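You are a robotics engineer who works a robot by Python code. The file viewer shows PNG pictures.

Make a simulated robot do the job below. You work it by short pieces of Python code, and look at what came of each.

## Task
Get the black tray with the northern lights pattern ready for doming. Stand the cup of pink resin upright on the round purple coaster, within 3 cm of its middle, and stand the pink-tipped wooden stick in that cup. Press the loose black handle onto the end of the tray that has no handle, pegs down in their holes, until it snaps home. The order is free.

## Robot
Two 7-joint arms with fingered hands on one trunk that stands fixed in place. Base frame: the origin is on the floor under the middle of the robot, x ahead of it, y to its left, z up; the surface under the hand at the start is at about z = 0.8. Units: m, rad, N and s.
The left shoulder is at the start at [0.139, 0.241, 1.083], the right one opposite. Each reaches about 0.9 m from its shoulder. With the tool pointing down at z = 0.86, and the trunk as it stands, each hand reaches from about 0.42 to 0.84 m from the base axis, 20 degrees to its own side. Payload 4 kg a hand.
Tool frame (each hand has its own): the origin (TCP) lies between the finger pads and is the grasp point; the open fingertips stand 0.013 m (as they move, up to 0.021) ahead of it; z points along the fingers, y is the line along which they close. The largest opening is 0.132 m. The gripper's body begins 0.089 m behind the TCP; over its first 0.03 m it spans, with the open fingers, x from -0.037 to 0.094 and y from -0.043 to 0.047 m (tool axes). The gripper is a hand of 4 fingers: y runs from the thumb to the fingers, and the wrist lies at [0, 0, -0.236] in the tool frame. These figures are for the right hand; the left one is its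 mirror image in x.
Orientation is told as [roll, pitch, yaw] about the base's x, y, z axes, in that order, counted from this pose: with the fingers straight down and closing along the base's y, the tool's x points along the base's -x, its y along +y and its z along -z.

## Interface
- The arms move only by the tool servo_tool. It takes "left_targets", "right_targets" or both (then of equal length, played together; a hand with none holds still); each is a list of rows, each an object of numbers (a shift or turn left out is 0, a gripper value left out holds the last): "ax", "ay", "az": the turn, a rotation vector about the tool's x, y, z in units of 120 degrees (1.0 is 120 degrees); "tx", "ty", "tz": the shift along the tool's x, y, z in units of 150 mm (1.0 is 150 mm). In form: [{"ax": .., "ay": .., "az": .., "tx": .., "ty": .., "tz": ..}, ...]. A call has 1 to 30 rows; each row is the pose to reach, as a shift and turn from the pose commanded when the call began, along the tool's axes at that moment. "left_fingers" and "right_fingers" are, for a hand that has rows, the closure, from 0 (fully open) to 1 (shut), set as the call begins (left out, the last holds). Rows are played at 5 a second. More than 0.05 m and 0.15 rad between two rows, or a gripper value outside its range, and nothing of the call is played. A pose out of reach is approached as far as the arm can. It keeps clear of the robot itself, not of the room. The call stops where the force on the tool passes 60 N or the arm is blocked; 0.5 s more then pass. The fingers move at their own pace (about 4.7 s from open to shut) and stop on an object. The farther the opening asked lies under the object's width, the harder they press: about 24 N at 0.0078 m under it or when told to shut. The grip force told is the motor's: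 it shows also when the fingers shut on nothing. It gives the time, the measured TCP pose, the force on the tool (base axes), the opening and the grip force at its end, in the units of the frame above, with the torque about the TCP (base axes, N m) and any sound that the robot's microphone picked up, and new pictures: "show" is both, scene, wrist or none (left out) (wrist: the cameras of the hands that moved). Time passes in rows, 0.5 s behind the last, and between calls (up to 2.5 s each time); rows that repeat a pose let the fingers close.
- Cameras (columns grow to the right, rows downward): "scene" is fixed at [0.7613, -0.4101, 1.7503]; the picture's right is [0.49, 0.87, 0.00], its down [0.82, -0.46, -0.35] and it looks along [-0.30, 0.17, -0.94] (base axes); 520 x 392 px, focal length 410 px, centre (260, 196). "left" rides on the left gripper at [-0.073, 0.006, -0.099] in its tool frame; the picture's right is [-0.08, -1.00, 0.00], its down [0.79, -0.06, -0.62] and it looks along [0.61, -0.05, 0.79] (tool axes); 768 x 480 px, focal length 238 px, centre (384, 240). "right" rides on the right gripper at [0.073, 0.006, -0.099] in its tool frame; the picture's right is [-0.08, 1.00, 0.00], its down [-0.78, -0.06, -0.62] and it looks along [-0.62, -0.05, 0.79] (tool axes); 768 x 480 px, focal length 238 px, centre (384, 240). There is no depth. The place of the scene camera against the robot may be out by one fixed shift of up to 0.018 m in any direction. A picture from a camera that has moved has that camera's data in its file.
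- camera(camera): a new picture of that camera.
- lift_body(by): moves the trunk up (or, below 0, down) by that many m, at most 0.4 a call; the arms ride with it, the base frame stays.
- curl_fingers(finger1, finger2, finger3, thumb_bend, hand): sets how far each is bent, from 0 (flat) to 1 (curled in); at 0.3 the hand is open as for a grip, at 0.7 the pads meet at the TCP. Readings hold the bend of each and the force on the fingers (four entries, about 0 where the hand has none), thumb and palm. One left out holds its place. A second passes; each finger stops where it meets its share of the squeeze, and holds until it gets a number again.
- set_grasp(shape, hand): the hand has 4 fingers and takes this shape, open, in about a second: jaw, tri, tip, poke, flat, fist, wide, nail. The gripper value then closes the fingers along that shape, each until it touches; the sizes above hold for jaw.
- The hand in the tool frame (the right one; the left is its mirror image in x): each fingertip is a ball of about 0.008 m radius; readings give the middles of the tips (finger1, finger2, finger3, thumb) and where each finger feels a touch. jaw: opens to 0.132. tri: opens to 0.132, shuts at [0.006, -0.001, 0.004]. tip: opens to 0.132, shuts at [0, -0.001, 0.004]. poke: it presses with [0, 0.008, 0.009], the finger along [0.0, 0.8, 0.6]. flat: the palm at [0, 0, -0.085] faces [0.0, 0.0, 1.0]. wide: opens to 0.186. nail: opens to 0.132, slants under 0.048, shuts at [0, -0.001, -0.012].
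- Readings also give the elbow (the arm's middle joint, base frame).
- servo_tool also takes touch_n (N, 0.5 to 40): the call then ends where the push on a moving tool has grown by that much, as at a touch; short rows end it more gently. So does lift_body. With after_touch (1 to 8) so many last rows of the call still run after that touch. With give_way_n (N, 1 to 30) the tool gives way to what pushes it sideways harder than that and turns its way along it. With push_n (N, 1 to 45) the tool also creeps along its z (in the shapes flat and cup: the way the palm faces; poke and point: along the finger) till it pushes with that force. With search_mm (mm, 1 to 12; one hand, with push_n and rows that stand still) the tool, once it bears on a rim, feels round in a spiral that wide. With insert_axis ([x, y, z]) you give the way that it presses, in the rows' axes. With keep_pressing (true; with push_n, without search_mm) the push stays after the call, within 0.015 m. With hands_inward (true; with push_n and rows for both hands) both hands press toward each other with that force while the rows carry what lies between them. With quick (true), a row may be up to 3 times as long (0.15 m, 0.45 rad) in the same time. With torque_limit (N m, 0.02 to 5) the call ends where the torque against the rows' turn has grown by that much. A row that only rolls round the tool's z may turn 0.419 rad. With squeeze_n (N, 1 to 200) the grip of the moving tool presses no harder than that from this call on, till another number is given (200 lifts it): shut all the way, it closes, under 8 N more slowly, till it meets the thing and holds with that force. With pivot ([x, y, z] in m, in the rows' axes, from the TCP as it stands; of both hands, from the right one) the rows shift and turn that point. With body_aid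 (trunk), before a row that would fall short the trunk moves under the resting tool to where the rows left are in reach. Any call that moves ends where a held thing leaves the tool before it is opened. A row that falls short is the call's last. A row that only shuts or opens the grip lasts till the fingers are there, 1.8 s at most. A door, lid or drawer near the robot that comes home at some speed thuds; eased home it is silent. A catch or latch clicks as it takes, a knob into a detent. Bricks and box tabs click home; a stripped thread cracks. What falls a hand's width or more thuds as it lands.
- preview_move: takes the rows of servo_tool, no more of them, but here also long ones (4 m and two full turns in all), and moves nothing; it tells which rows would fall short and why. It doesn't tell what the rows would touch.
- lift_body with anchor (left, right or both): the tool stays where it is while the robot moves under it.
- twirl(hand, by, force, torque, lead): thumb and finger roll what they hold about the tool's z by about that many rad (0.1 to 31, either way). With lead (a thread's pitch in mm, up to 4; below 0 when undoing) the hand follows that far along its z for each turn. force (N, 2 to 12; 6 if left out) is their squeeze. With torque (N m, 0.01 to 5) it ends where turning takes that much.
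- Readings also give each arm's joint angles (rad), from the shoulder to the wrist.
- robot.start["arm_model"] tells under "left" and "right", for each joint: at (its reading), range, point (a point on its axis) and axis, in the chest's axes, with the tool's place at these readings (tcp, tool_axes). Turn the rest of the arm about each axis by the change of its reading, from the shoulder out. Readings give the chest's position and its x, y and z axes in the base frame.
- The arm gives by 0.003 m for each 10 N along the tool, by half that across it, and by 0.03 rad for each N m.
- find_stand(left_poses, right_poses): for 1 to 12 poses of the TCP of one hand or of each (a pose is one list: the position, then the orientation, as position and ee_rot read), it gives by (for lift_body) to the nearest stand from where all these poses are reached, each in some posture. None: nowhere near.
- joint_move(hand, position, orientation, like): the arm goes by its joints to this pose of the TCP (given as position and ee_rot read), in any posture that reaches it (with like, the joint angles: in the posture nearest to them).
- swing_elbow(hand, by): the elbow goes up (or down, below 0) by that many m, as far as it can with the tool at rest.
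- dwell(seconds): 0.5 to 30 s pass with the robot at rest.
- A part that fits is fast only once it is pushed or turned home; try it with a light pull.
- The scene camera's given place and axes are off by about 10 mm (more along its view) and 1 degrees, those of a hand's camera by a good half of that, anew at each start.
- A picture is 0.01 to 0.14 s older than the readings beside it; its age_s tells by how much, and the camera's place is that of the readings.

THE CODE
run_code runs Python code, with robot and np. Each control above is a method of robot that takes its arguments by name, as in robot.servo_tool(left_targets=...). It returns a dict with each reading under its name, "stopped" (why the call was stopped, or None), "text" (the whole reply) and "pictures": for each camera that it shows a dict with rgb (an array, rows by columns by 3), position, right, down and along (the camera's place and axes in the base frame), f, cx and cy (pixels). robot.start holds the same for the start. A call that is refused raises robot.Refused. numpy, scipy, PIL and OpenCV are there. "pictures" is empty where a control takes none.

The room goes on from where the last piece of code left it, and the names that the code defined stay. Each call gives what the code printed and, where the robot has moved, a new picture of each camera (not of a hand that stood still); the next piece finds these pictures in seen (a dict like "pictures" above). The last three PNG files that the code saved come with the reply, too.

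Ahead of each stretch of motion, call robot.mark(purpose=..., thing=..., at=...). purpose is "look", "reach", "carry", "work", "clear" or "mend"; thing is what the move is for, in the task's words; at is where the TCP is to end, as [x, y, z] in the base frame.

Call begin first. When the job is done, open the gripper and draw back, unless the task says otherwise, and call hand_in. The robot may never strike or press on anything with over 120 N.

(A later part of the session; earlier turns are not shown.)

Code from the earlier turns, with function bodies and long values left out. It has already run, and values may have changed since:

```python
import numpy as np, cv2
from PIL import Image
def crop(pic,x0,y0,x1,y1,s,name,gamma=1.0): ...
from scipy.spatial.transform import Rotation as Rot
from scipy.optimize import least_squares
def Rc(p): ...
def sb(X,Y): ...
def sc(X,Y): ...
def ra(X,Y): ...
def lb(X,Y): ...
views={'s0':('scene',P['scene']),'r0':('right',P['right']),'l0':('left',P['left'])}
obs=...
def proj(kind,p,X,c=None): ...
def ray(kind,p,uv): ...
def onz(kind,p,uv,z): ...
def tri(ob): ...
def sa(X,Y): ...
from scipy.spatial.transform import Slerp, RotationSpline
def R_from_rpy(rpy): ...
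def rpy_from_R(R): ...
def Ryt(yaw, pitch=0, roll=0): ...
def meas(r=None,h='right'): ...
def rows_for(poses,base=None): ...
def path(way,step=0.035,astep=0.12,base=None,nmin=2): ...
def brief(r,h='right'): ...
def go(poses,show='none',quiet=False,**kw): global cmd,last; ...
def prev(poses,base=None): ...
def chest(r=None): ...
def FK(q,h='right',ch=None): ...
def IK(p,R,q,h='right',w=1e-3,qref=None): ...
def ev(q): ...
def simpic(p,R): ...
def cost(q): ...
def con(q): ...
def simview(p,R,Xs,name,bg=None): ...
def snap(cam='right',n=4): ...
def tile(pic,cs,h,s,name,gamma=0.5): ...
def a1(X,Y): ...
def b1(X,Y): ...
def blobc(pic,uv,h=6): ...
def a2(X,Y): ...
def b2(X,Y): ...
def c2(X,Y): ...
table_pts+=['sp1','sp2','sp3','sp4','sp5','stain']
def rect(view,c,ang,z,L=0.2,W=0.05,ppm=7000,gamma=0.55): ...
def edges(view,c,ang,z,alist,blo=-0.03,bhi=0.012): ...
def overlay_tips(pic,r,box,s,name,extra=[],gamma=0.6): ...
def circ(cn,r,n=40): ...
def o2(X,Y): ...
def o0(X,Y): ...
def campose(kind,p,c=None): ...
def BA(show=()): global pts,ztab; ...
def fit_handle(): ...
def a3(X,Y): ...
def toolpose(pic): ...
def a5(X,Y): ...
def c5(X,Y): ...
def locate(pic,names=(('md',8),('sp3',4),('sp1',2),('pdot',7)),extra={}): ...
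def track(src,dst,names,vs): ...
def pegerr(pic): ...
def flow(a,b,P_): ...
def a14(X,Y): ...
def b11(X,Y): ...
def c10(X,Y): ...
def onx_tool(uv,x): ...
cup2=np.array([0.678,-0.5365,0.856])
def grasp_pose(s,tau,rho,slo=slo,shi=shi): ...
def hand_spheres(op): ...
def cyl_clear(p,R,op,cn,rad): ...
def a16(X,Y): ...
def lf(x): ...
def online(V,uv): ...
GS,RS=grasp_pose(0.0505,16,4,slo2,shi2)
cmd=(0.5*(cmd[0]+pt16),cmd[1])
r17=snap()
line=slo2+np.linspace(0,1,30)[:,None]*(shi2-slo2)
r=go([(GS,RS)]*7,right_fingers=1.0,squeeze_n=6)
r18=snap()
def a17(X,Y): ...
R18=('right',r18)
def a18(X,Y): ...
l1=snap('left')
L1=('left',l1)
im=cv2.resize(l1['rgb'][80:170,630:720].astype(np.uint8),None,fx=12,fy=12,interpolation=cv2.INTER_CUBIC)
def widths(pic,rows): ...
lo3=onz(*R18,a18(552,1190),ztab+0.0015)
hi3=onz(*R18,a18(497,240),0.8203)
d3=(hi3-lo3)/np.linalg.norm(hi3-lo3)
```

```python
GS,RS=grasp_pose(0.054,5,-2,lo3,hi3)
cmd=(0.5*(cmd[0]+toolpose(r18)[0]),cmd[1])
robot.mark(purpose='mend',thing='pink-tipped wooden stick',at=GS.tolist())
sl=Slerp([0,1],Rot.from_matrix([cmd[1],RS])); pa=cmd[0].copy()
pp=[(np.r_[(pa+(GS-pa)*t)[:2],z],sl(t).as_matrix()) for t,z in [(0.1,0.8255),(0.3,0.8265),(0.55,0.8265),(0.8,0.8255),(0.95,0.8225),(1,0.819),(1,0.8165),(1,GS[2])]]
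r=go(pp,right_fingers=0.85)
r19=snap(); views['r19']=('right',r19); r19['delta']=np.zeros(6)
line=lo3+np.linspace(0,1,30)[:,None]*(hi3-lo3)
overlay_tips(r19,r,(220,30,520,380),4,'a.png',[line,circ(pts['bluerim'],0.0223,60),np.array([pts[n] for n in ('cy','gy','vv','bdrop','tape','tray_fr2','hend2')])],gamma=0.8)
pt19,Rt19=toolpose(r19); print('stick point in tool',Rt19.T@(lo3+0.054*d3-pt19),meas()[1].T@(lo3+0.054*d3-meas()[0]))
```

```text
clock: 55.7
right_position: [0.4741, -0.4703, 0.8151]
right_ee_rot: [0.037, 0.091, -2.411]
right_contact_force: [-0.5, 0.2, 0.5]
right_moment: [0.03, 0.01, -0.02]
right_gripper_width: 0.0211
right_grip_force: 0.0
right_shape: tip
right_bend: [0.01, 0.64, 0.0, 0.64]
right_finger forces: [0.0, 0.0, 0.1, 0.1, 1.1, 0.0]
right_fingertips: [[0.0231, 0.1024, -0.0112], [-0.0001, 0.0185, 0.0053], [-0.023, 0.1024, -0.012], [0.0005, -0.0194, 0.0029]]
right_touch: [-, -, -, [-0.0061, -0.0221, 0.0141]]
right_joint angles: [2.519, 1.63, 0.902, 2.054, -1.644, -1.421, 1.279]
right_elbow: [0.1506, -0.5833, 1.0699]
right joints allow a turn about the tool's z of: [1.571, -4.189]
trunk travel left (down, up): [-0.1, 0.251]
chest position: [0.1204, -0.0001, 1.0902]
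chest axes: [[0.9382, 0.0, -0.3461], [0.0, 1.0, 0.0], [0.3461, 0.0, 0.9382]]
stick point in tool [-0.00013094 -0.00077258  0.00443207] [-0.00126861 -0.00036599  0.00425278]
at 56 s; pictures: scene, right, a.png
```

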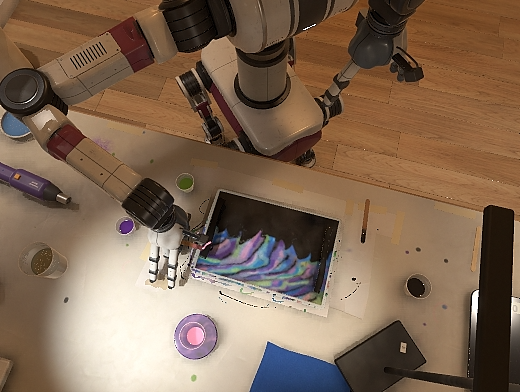

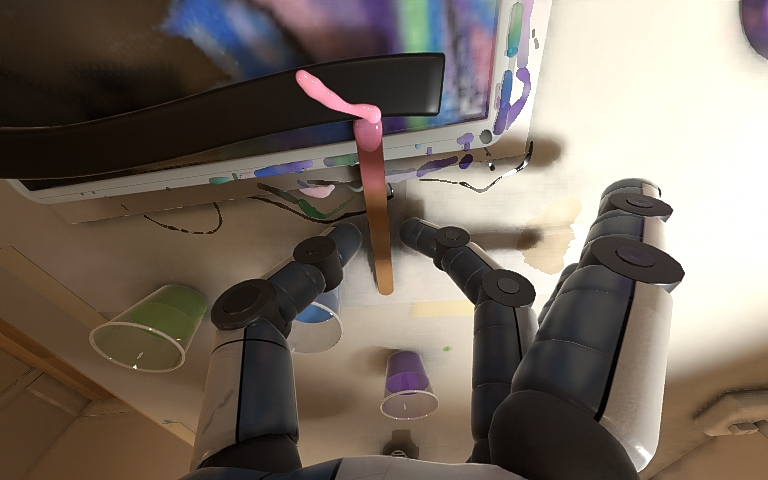

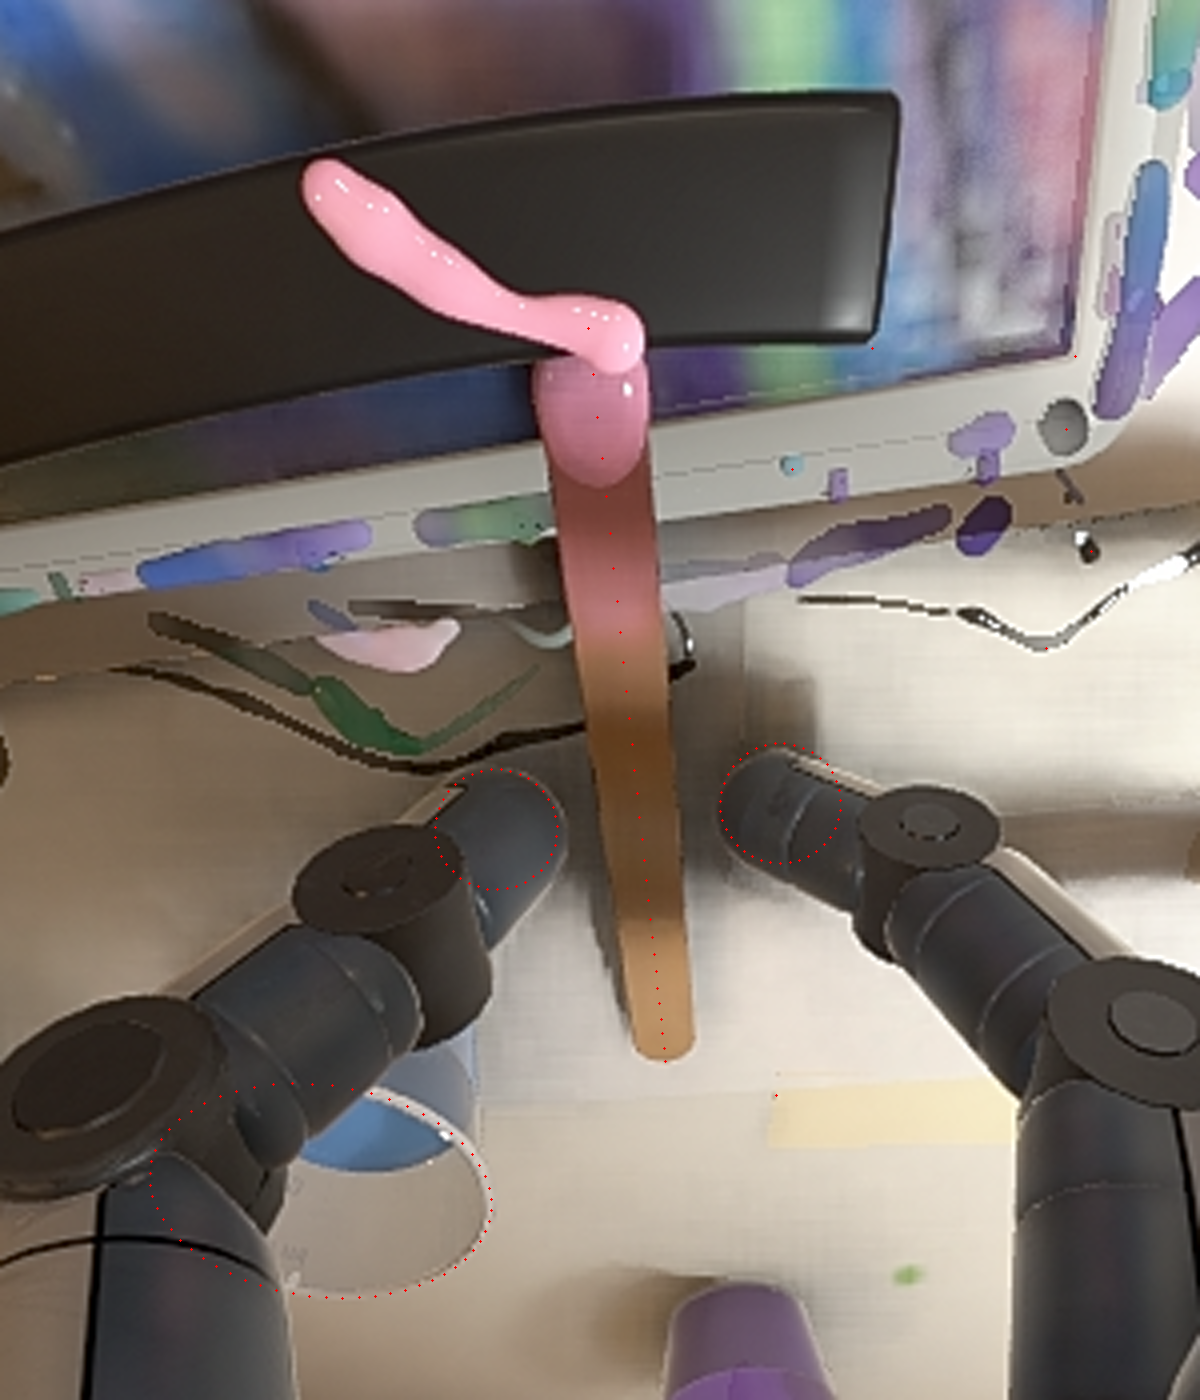

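```python
r=go([(GS,RS)]*5,right_fingers=1.0,squeeze_n=5)
r20=snap(); r20['delta']=np.zeros(6)
overlay_tips(r20,r,(270,60,490,320),5,'a.png',[line],gamma=0.8)
```

```text
clock: 57.9
right_position: [0.4739, -0.4701, 0.8148]
right_ee_rot: [0.036, 0.091, -2.413]
right_contact_force: [-0.2, 0.2, 1.4]
right_mean force: [-0.29, 0.09, 1.14]
right_moment: [0.04, 0.0, 0.0]
right_gripper_width: 0.0083
right_grip_force: 5.1
right_shape: tip
right_bend: [0.2, 0.69, 0.12, 0.67]
right_finger forces: [0.1, 3.9, 0.0, 0.0, 5.1, 0.1]
right_fingertips: [[0.0235, 0.0845, 0.0001], [0.0004, 0.0114, 0.0045], [-0.0229, 0.0912, -0.0024], [0.0002, -0.0137, 0.0027]]
right_touch: [-, [-0.0004, 0.0048, 0.0048], -, [-0.0015, -0.008, 0.006]]
right_joint angles: [2.517, 1.63, 0.901, 2.054, -1.644, -1.421, 1.279]
right_elbow: [0.1506, -0.5833, 1.0699]
right joints allow a turn about the tool's z of: [1.571, -4.189]
trunk travel left (down, up): [-0.1, 0.251]
chest position: [0.1203, -0.0, 1.0902]
chest axes: [[0.9382, 0.0, -0.346], [0.0, 1.0, -0.0001], [0.346, 0.0001, 0.9382]]
at 58 s; pictures: scene, right, a.png
```

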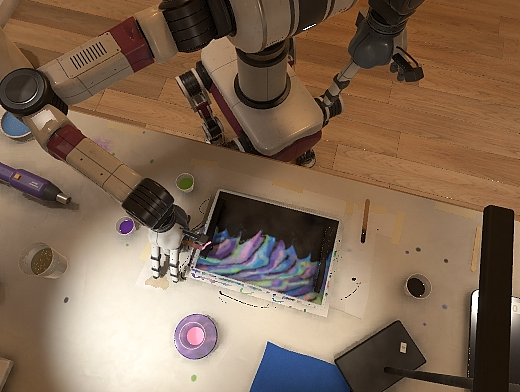

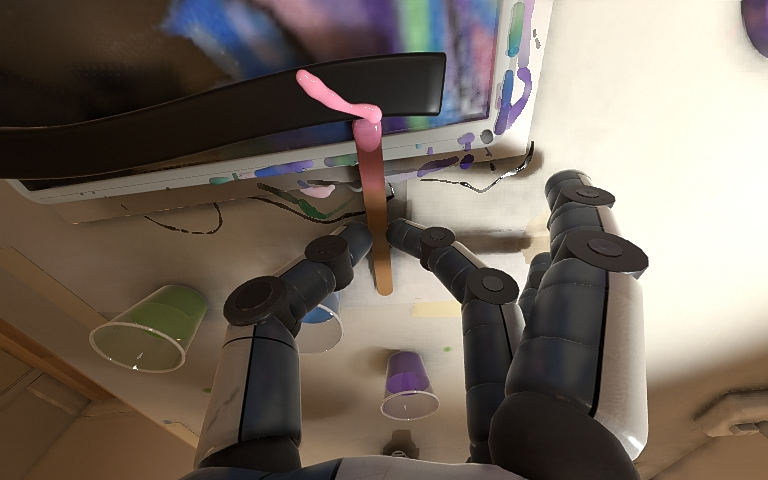

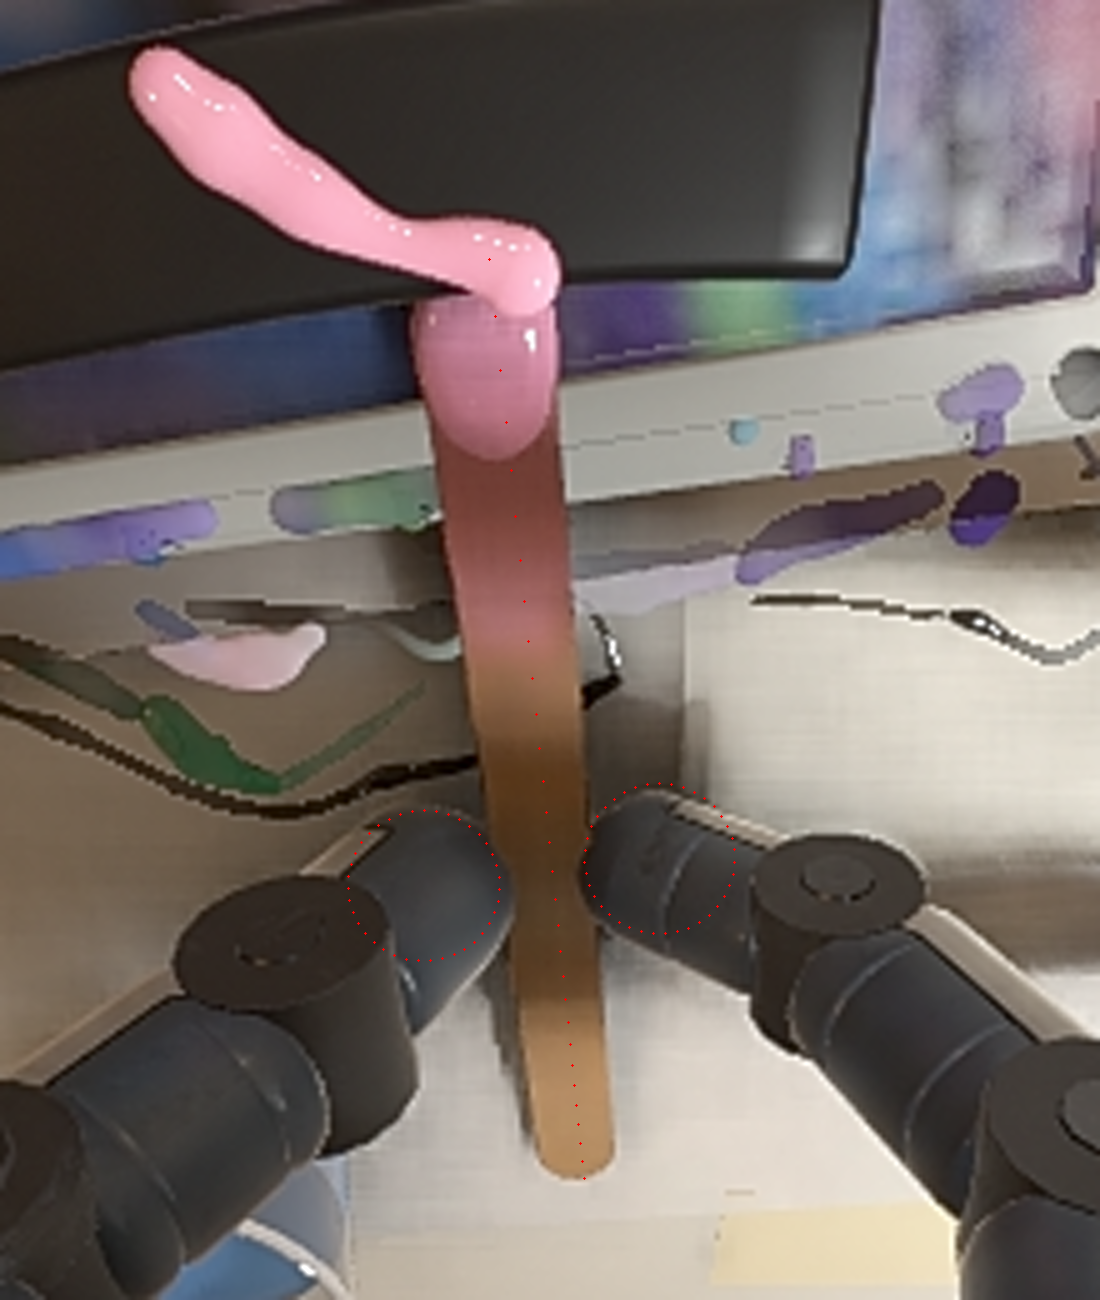

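```python
tipT=Rt19.T@(hi3-pt19)+[0,-0.0006,0]; lowT=Rt19.T@(lo3-pt19)+[0,-0.0006,0]; print(tipT,lowT)
u3=np.r_[d3[:2]/np.linalg.norm(d3[:2]),0]; v3=np.array([-u3[1],u3[0],0])
RP=Ryt(-95,-64,2)
PP=np.array([cup2[0],cup2[1],0.8145])-RP@tipT
print('place',PP,RP@(tipT-lowT)/0.1145)
robot.mark(purpose='carry',thing='pink-tipped wooden stick',at=PP.tolist())
pp=[(GS+a*u3+b*v3+[0,0,z],grasp_pose(0.054,t,-2,lo3,hi3)[1]) for a,b,z,t in [(0,0,0.004,4.5),(-0.002,-0.001,0.011,1),(-0.006,-0.004,0.021,-4),(-0.010,-0.009,0.033,-9)]]
for p,R in pp: print((p+R@tipT).round(4),((p+R@tipT-hi3)@u3).round(4),np.round(cyl_clear(p,R,0.009,pts['bluerim'],0.0225),4))
r=go(pp)
r21=snap(); r21['delta']=np.zeros(6)
def stickline(pic):
    p,R=toolpose(pic); return p+(lowT+np.linspace(0,1,30)[:,None]*(tipT-lowT))@R.T
overlay_tips(r21,r,(270,60,490,320),5,'a.png',[stickline(r21)],gamma=0.8)
```

```text
[ 0.06033895 -0.00103547  0.00019214] [-0.05399786 -0.00167287  0.00820901]
place [ 0.67673675 -0.56273552  0.86883231] [ 0.04675671  0.49863527 -0.86675338]
[ 0.5176 -0.4306  0.8236] -0.0001 [0.0074 0.0041]
[ 0.517  -0.4327  0.827 ] -0.0019 [0.01   0.0111]
[ 0.516  -0.4378  0.8317] -0.0061 [0.0136 0.0211]
[ 0.516  -0.4448  0.8385] -0.0107 [0.0201 0.0331]
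clock: 59.1
right_position: [0.4715, -0.4844, 0.8484]
right_ee_rot: [0.038, -0.16, -2.422]
right_contact_force: [0.7, -0.1, 0.5]
right_moment: [-0.01, 0.01, 0.0]
right_gripper_width: 0.0012
right_grip_force: 0.0
right_shape: tip
right_bend: [0.09, 0.71, 0.06, 0.69]
right_finger forces: [0.1, 0.0, 0.0, 0.0, 0.0, 0.0]
right_fingertips: [[0.0234, 0.0951, -0.0052], [-0.0001, 0.007, 0.0052], [-0.0232, 0.0984, -0.0082], [-0.0004, -0.0096, 0.0037]]
right_joint angles: [2.532, 1.454, 0.911, 1.983, -1.602, -1.641, 1.353]
right_elbow: [0.2021, -0.578, 1.1048]
right joints allow a turn about the tool's z of: [1.571, -4.363]
trunk travel left (down, up): [-0.101, 0.251]
chest position: [0.1204, -0.0, 1.0902]
chest axes: [[0.9382, -0.0001, -0.3462], [0.0001, 1.0, -0.0001], [0.3462, 0.0001, 0.9382]]
stopped in row 4 (right hand): the held thing left the tool; the commanded pose is now the measured one
at 59 s; pictures: scene, right, a.png
```

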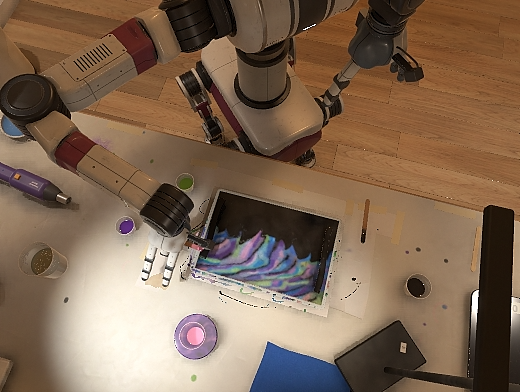

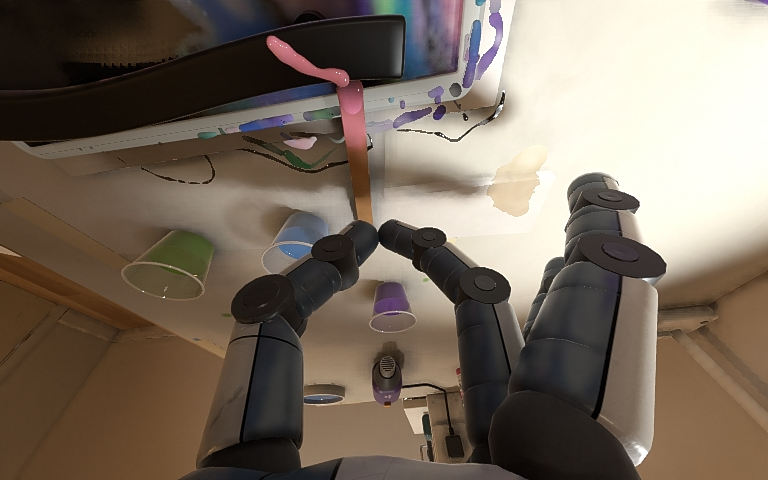

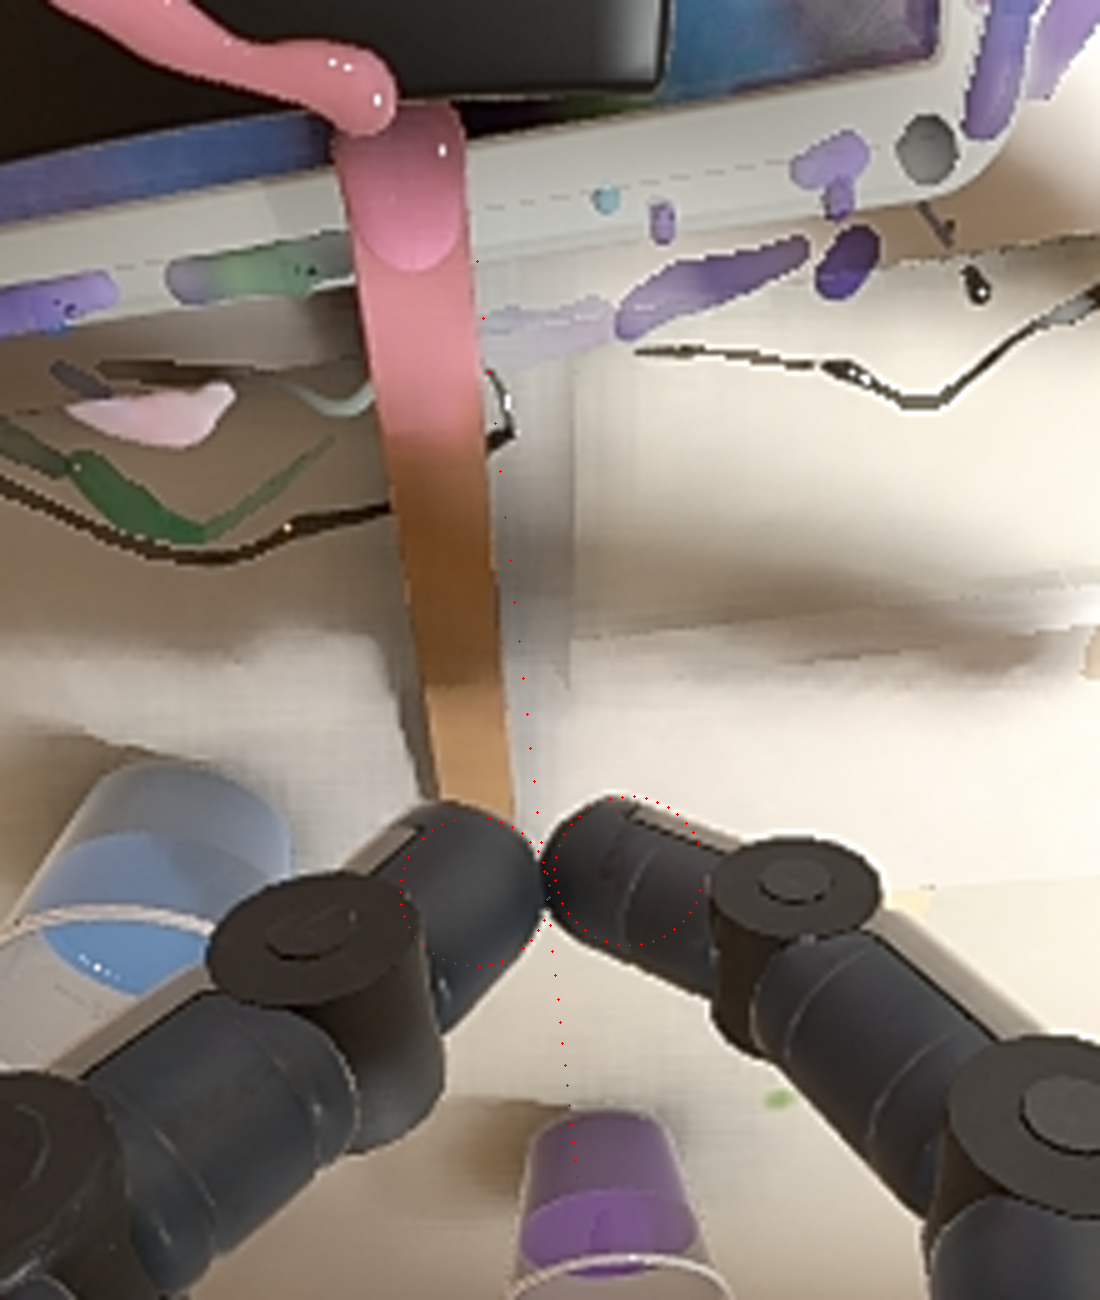

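```python
views['r21']=('right',r21); R21=views['r21']; a21=a18
for n,X in dict(cy=(607,198),gy=(926,150),bdrop=(977,285),vv=(925,403),gdot=(778,1100)).items(): obs[n]['r21']=a21(*X)
for n,X in dict(cy=(791,465),gy=(1064,427),bdrop=(1087,546),vv=(1043,646),gdot=(907,1276),tray_fr2=(1073,353),tape=(777,1093)).items(): obs[n]['r19']=a17(*X)
BA(['cy','vv'])
def online2(V,uv,a,dd_):
    o,d_=ray(*V,uv); t=np.linalg.lstsq(np.c_[dd_,-d_],o-a,rcond=None)[0]; return t[0]
sb_=online2(R18,a18(500,417),lo3+[0,0,0.001],d3); print('blob end at s',sb_, online2(views['r19'],a17(599,487),lo3+[0,0,0.001],d3))
edge=lo3+0.0965*d3
def stick_from(V,blob,mids):
    def mk(x):
        az=x[2]; h=np.array([np.cos(az),np.sin(az),0]); lo_=np.array([x[0],x[1],lo3[2]]); L=(edge-lo_)@u3/(h@u3)
        dd_=L*h+[0,0,edge[2]-lo3[2]]; return lo_,dd_/np.linalg.norm(dd_)
    def f(x):
        lo_,dd_=mk(x); out=[online2(V,blob,lo_+[0,0,0.001],dd_)-sb_]
        for uv in mids:
            o,d_=ray(*V,uv); n=np.cross(dd_,d_); out.append((o-lo_)@n/np.linalg.norm(n))
        return np.array(out)*1e3
    s=least_squares(f,[lo3[0],lo3[1],0.727],x_scale=[1e-3,1e-3,1e-2]); print(s.fun.round(2),np.degrees(s.x[2])); lo_,dd_=mk(s.x); return lo_,lo_+0.1145*dd_
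lo4,hi4=stick_from(R21,a21(412,270),[a21(400,160),a21(434,440),a21(465,700),a21(476,790)])
print(lo4,hi4,(lo4-lo3)@u3,(lo4-lo3)@v3,(hi4-hi3)@v3)
for s in (0.052,0.054,0.056):
    for tau in (0,3,6):
        p,R=grasp_pose(s,tau,2.5,lo4,hi4); print(s,tau,np.round(cyl_clear(p+[0,0,0.001],R,0.019,pts['bluerim'],0.0225),4),p.round(4),[(p+R@np.array(t))[2].round(4) for t in ([0,0.013,0.0048],[0,-0.014,0.0036],[0.0235,0.0845,0],[-0.023,0.091,-0.0024])])
```

```text
r0 [ 0.      0.0002 -0.0001 -0.0011  0.0004 -0.0005]
r1 [-0.0003 -0.0001  0.0001 -0.0004 -0.0001 -0.0012]
r2 [-0.0002 -0.0004 -0.0001  0.0003  0.0001 -0.    ]
r3 [ 0.0005  0.0001 -0.0001 -0.0003 -0.0006  0.0015]
r5 [-0.0001  0.0002  0.0003  0.0002 -0.0003  0.0006]
r10 [ 0.0002 -0.0001  0.0002  0.0002  0.0003 -0.0004]
r14 [-0.0001 -0.0002  0.0004  0.0008 -0.0004 -0.0003]
r11 [-0.0004 -0.0004  0.0002  0.002  -0.0004  0.001 ]
r16 [-0.0001 -0.0005 -0.0003  0.0004  0.0005 -0.0011]
r17 [-0.0001  0.     -0.0007 -0.0006  0.      0.    ]
r19 [-0.0001  0.0002 -0.0002 -0.0003 -0.      0.0005]
r21 [ 0.0004  0.0002  0.0001 -0.0001  0.0002  0.0002]
scene [-0.0028  0.0062 -0.0131 -0.0028 -0.0048  0.0092] [0.0034 0.0051 0.0015 0.0052 0.0033 0.0013]
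right [ 0.0002 -0.0027 -0.0009  0.0077  0.0103  0.0057] [0.0003 0.0003 0.0006 0.0011 0.001  0.0011]
left [-0.0001  0.0068 -0.001   0.0107  0.0043  0.0083] [0.0016 0.0024 0.002  0.0042 0.0029 0.0034]
ztab 0.8006539718382727 0.0006573266803770622 radii [0.0081957  0.00903052] [ 0.1  0.4  0.1 -0.5  0.1  0.2 -0.  -0.8 -0.2 -0.4 -0.3  0.  -0.3 -0.   0.4 -0.5  0.2  0.5  0.   0.2  0.4 -0.2  0.3 -0.   0.1 -0.1  0.2]
stick_hi [ 0.5221 -0.4323  0.8444] [0.0004 0.0006 0.0007] {'s0': [-0.2, 1.6], 'r0': [-0.0, 0.1], 'l0': [-0.1, -1.2], 'r1': [-0.1, 0.1], 'r2': [-0.3, -0.4]}
hend [ 0.5358 -0.4431  0.8413] [0.0004 0.0007 0.0007] {'s0': [-0.2, -0.8], 'r0': [0.1, 1.2], 'l0': [0.3, 0.1], 'r1': [-0.3, -0.3], 'r2': [0.4, -0.0]}
paper [ 0.8309 -0.1983  0.8009] [0.001  0.0006 0.0008] {'s0': [0.4, 1.3], 'r1': [0.1, -0.4], 'r2': [-0.4, -0.0]}
slo [ 0.4388 -0.5075  0.7981] [0.0005 0.0004 0.0008] {'r14': [-0.6, -0.0], 'r11': [0.2, -1.1], 'r10': [-0.1, -0.2], 'r16': [0.2, 0.7], 'r17': [0.6, -0.1]}
bdrop [ 0.5346 -0.4962  0.8007] [0.0003 0.0004 0.0007] {'r16': [0.2, 0.0], 'r14': [-0.1, -1.2], 'r17': [-0.2, 0.1], 'r21': [-0.0, -0.1], 'r19': [0.3, 0.4]}
hend2 [ 0.5313 -0.4481  0.8406] [0.0003 0.0003 0.0006] {'r16': [-0.5, 0.0], 'r11': [-0.4, 0.2], 'r10': [-0.4, -0.0], 'r14': [0.3, 0.5], 'r17': [-0.0, -1.1]}
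cy [ 0.52   -0.4554  0.8159] [0.0003 0.0003 0.0007] {'r16': [0.1, -0.3], 'r17': [0.1, 0.1], 'r14': [-0.0, -0.3], 'r21': [0.0, 0.3], 'r19': [-0.1, 0.1]}
vv [ 0.5226 -0.5019  0.8004] [0.0003 0.0004 0.0007] {'r16': [0.2, -0.4], 'r17': [-0.2, 0.3], 'r14': [-0.1, -0.0], 'r21': [-0.1, 0.2], 'r19': [0.2, -0.2]}
blob end at s 0.09982814946286521 0.09989833644977147
[ 0.    0.01 -0.02  0.02 -0.01] 38.69068951688051
[ 0.42864418 -0.50590767  0.80222192] [ 0.51697422 -0.43516553  0.81964611] -0.0034294246807110083 0.00338546364524211 -0.002433901166594832
0.052 0 [0.0048 0.0002] [ 0.4692 -0.4743  0.8145] [np.float64(0.8092), np.float64(0.8115), np.float64(0.8109), np.float64(0.813)]
0.052 3 [0.0035 0.0002] [ 0.469  -0.4745  0.8145] [np.float64(0.8092), np.float64(0.8115), np.float64(0.8121), np.float64(0.8118)]
0.052 6 [0.0023 0.0002] [ 0.4688 -0.4746  0.8145] [np.float64(0.8092), np.float64(0.8115), np.float64(0.8133), np.float64(0.8105)]
0.054 0 [0.0066 0.0005] [ 0.4707 -0.4731  0.8148] [np.float64(0.8095), np.float64(0.8118), np.float64(0.8112), np.float64(0.8133)]
0.054 3 [0.0054 0.0005] [ 0.4706 -0.4732  0.8148] [np.float64(0.8095), np.float64(0.8118), np.float64(0.8124), np.float64(0.8121)]
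0.054 6 [0.0041 0.0005] [ 0.4704 -0.4734  0.8148] [np.float64(0.8095), np.float64(0.8118), np.float64(0.8136), np.float64(0.8108)]
0.056 0 [0.0085 0.0008] [ 0.4723 -0.4718  0.8151] [np.float64(0.8098), np.float64(0.8121), np.float64(0.8115), np.float64(0.8136)]
0.056 3 [0.0072 0.0008] [ 0.4721 -0.472   0.8151] [np.float64(0.8098), np.float64(0.8121), np.float64(0.8127), np.float64(0.8124)]
0.056 6 [0.006  0.0008] [ 0.4719 -0.4721  0.8151] [np.float64(0.8098), np.float64(0.8121), np.float64(0.8139), np.float64(0.8112)]
at 59 s; pictures: none, as the robot has not moved
```

```python
GS,RS=grasp_pose(0.0535,3,2.5,lo4,hi4); GS[2]=0.8155
d4=(hi4-lo4)/0.1145
pt21,Rt21=toolpose(r21); print(pt21,cmd[0])
cmd=(0.7*pt21+0.3*cmd[0],cmd[1])
robot.mark(purpose='mend',thing='pink-tipped wooden stick',at=GS.tolist())
sl=Slerp([0,1],Rot.from_matrix([cmd[1],RS])); pa=cmd[0].copy()
pp=[(np.r_[(pa+(GS-pa)*t)[:2],z],sl(t).as_matrix()) for t,z in [(0.15,0.8465),(0.4,0.842),(0.7,0.835),(0.9,0.828),(1,0.822),(1,0.8177),(1,GS[2])]]
r=go(pp,right_fingers=0.86)
r22=snap(); r22['delta']=np.zeros(6)
line=lo4+np.linspace(0,1,30)[:,None]*(hi4-lo4)
overlay_tips(r22,r,(220,30,520,380),4,'a.png',[line,circ(pts['bluerim'],0.0223,60),np.array([pts[n] for n in ('cy','gy','vv','bdrop','tape','tray_fr2','hend2')])],gamma=0.8)
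pt22,Rt22=toolpose(r22); print(GS,pt22,'stick point in tool',Rt22.T@(lo4+0.0535*d4-pt22),meas()[1].T@(lo4+0.0535*d4-meas()[0]))
```

```text
[ 0.47099693 -0.48441252  0.84840135] [ 0.4715 -0.4844  0.8484]
clock: 60.9
right_position: [0.4707, -0.4734, 0.8149]
right_ee_rot: [-0.041, 0.048, -2.458]
right_contact_force: [-0.5, -0.8, 1.5]
right_moment: [-0.03, 0.01, 0.0]
right_gripper_width: 0.0183
right_grip_force: 0.0
right_shape: tip
right_bend: [0.02, 0.65, 0.01, 0.64]
right_finger forces: [0.1, 1.3, 0.1, 0.0, 0.0, 0.0]
right_fingertips: [[0.0233, 0.1022, -0.0117], [0.0, 0.0166, 0.0044], [-0.0227, 0.1019, -0.0124], [-0.0002, -0.0189, 0.0031]]
right_touch: [-, [-0.0052, 0.0158, 0.0136], -, -]
right_joint angles: [2.513, 1.585, 0.89, 1.984, -1.56, -1.456, 1.286]
right_elbow: [0.1612, -0.5865, 1.079]
right joints allow a turn about the tool's z of: [1.571, -4.189]
trunk travel left (down, up): [-0.101, 0.251]
chest position: [0.1202, -0.0, 1.0903]
chest axes: [[0.9383, -0.0001, -0.3458], [0.0, 1.0, -0.0001], [0.3458, 0.0001, 0.9383]]
[ 0.47017127 -0.47353391  0.8155    ] [ 0.46956572 -0.47429184  0.81571873] stick point in tool [ 0.00092732 -0.00067537  0.00543653] [-0.00047982 -0.0007327   0.00455269]
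at 61 s; pictures: scene, right, a.png
```

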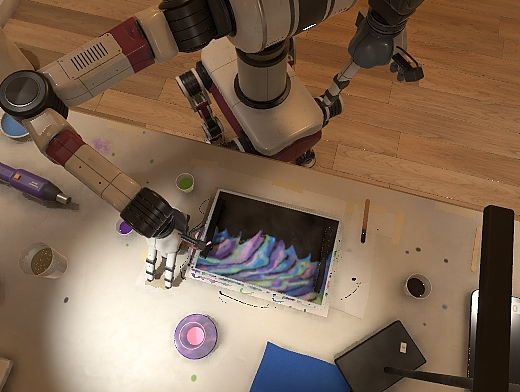

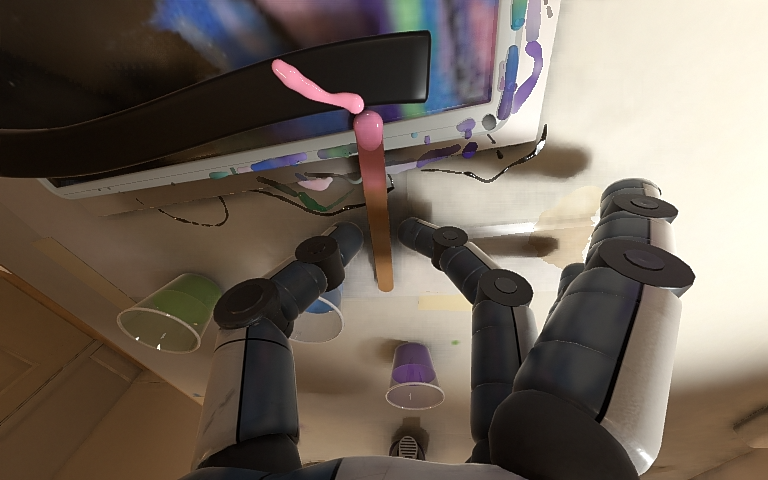

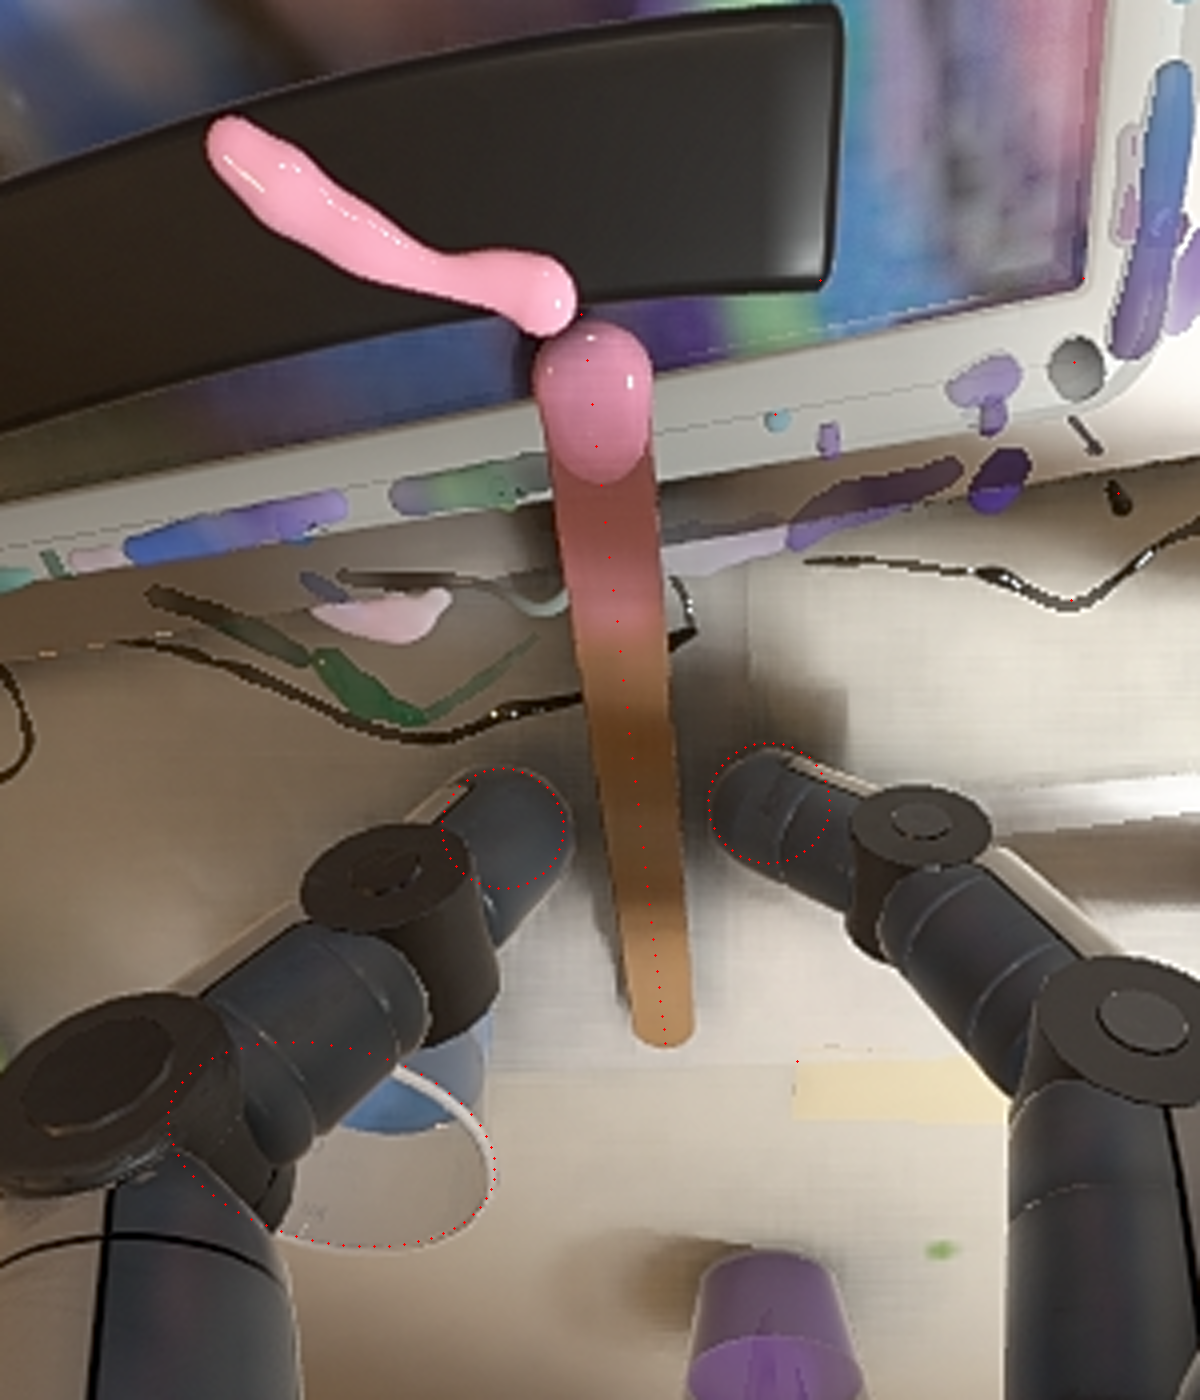

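```python
r=go([(GS,RS)]*3,right_fingers=1.0,squeeze_n=8,quiet=True); print(r['stopped'],r['right_gripper_width'],r['right_finger forces'],r['right_fingertips'],r.get('right_touch'))
if r['right_gripper_width']>0.005:
    r=go([(GS+[0,0,0.002],RS)]+[(GS+[0,0,0.004],RS)]*8)
r23=snap(); r23['delta']=np.zeros(6)
overlay_tips(r23,r,(270,60,490,320),5,'a.png',[line],gamma=0.8)
```

```text
None 0.0068 [0.1, 7.0, 0.0, 0.0, 6.9, 0.0] [[0.0231, 0.0857, 0.0005], [0.0007, 0.0107, 0.0051], [-0.023, 0.0866, 0.0003], [-0.0004, -0.0134, 0.0022]] [None, [0.0006, 0.005, 0.0056], None, [-0.0001, -0.0054, 0.0037]]
clock: 64.5
right_position: [0.4702, -0.4731, 0.8186]
right_ee_rot: [-0.04, 0.049, -2.459]
right_contact_force: [-0.1, -0.7, -0.4]
right_mean force: [-0.11, -0.17, 0.13]
right_moment: [0.0, 0.03, 0.03]
right_gripper_width: 0.0067
right_grip_force: 7.8
right_shape: tip
right_bend: [0.26, 0.69, 0.18, 0.68]
right_finger forces: [0.1, 6.8, 0.1, 0.0, 6.8, 0.0]
right_fingertips: [[0.0233, 0.0784, 0.0037], [0.0007, 0.0107, 0.0051], [-0.0229, 0.0847, 0.001], [-0.0004, -0.0134, 0.0022]]
right_touch: [-, [-0.0001, 0.0048, 0.0053], -, [-0.0003, -0.005, 0.0045]]
right_joint angles: [2.519, 1.585, 0.897, 1.984, -1.555, -1.466, 1.286]
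right_elbow: [0.1612, -0.5865, 1.079]
right joints allow a turn about the tool's z of: [1.571, -4.189]
trunk travel left (down, up): [-0.101, 0.251]
chest position: [0.1204, -0.0001, 1.0902]
chest axes: [[0.9382, 0.0, -0.3461], [0.0, 1.0, 0.0], [0.3461, 0.0, 0.9382]]
at 65 s; pictures: scene, right, a.png
```

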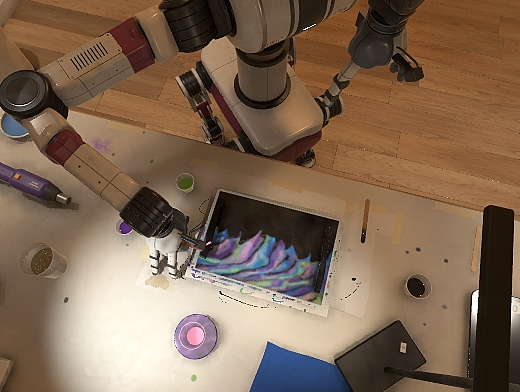

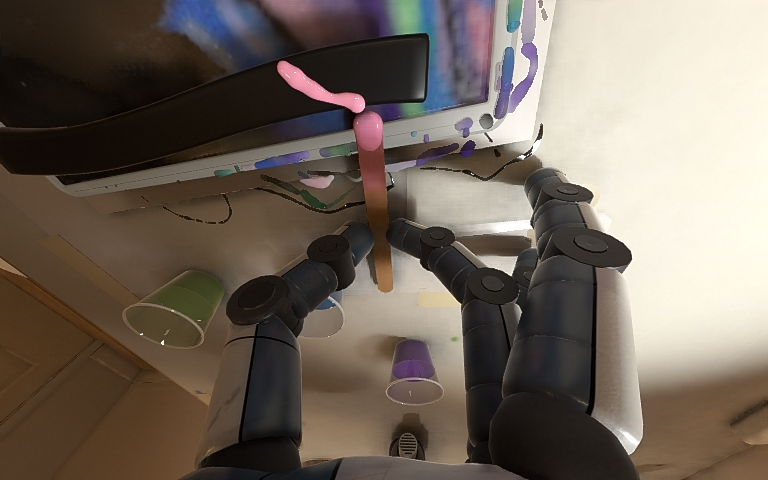

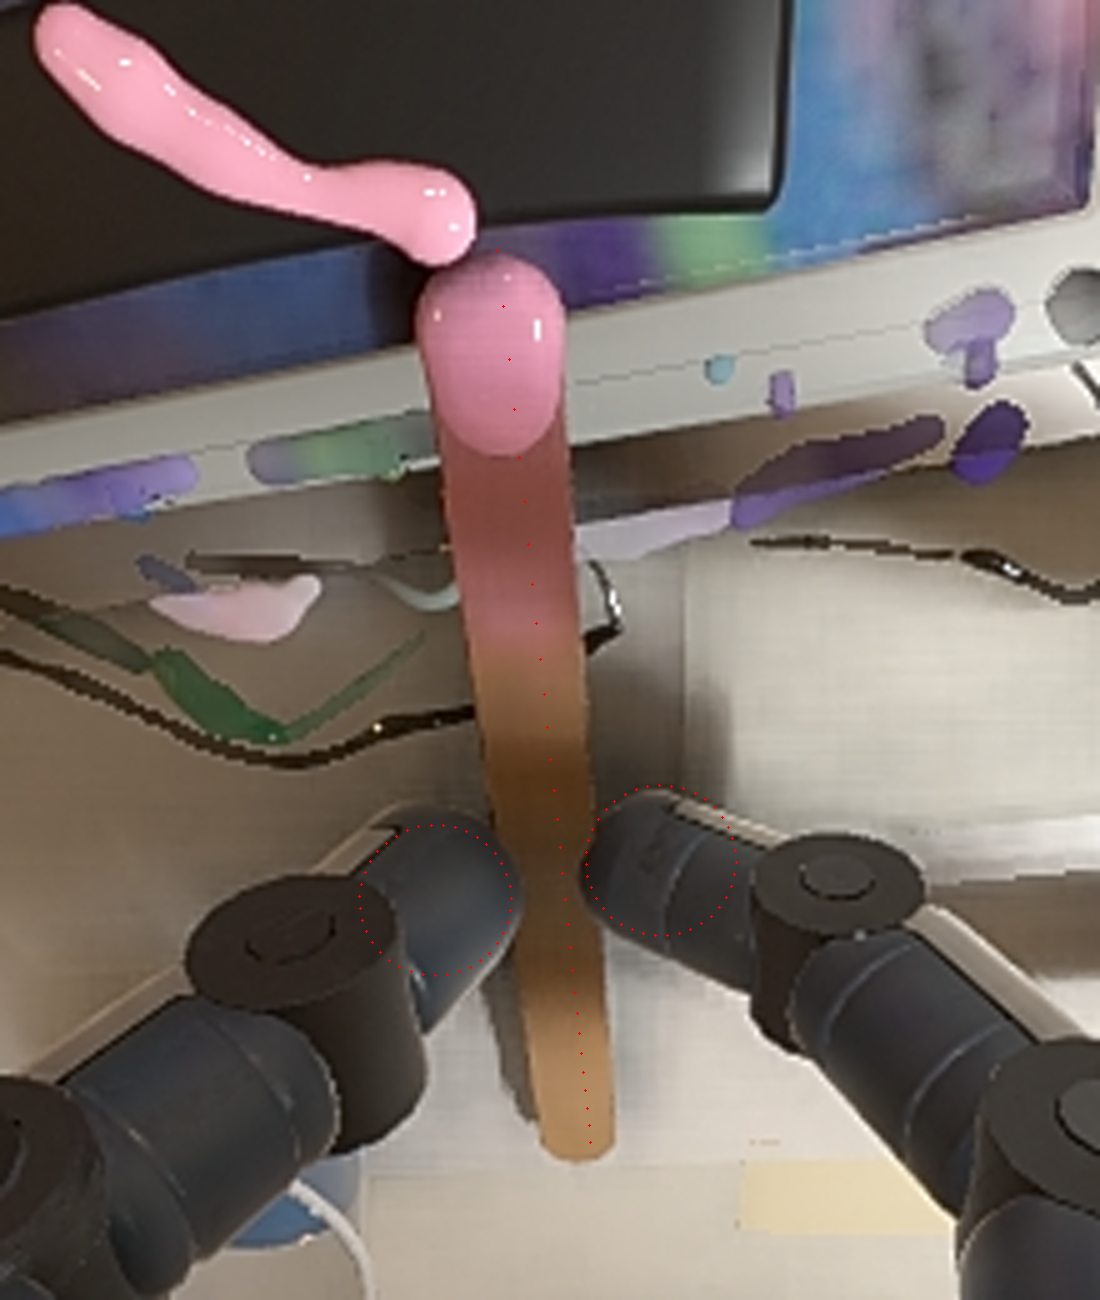

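```python
r=robot.dwell(seconds=3); last=r
print(r['right_gripper_width'],r['right_grip_force'],r['right_finger forces'],r['right_fingertips'],r.get('right_touch'),r['right_bend'])
r24=snap(); r24['delta']=np.zeros(6)
Image.fromarray(np.hstack([cv2.resize((255*(x['rgb'][95:305,345:410]/255)**0.7).astype(np.uint8),None,fx=6,fy=6,interpolation=cv2.INTER_CUBIC) for x in (r20,r22,r23,r24)])).save('b.png')
print(np.abs(r24['rgb'][95:305,345:410]-r23['rgb'][95:305,345:410]).max())
```

```text
0.0067 8.1 [0.0, 6.9, 0.0, 0.0, 7.0, 0.0] [[0.0233, 0.0784, 0.0037], [0.0007, 0.0107, 0.0051], [-0.0227, 0.0866, 0.0008], [-0.0004, -0.0134, 0.0022]] [None, [-0.0003, 0.0055, 0.0053], None, [-0.0003, -0.0049, 0.0035]] [0.26, 0.69, 0.17, 0.68]
82.0
at 68 s; pictures: scene, b.png
```

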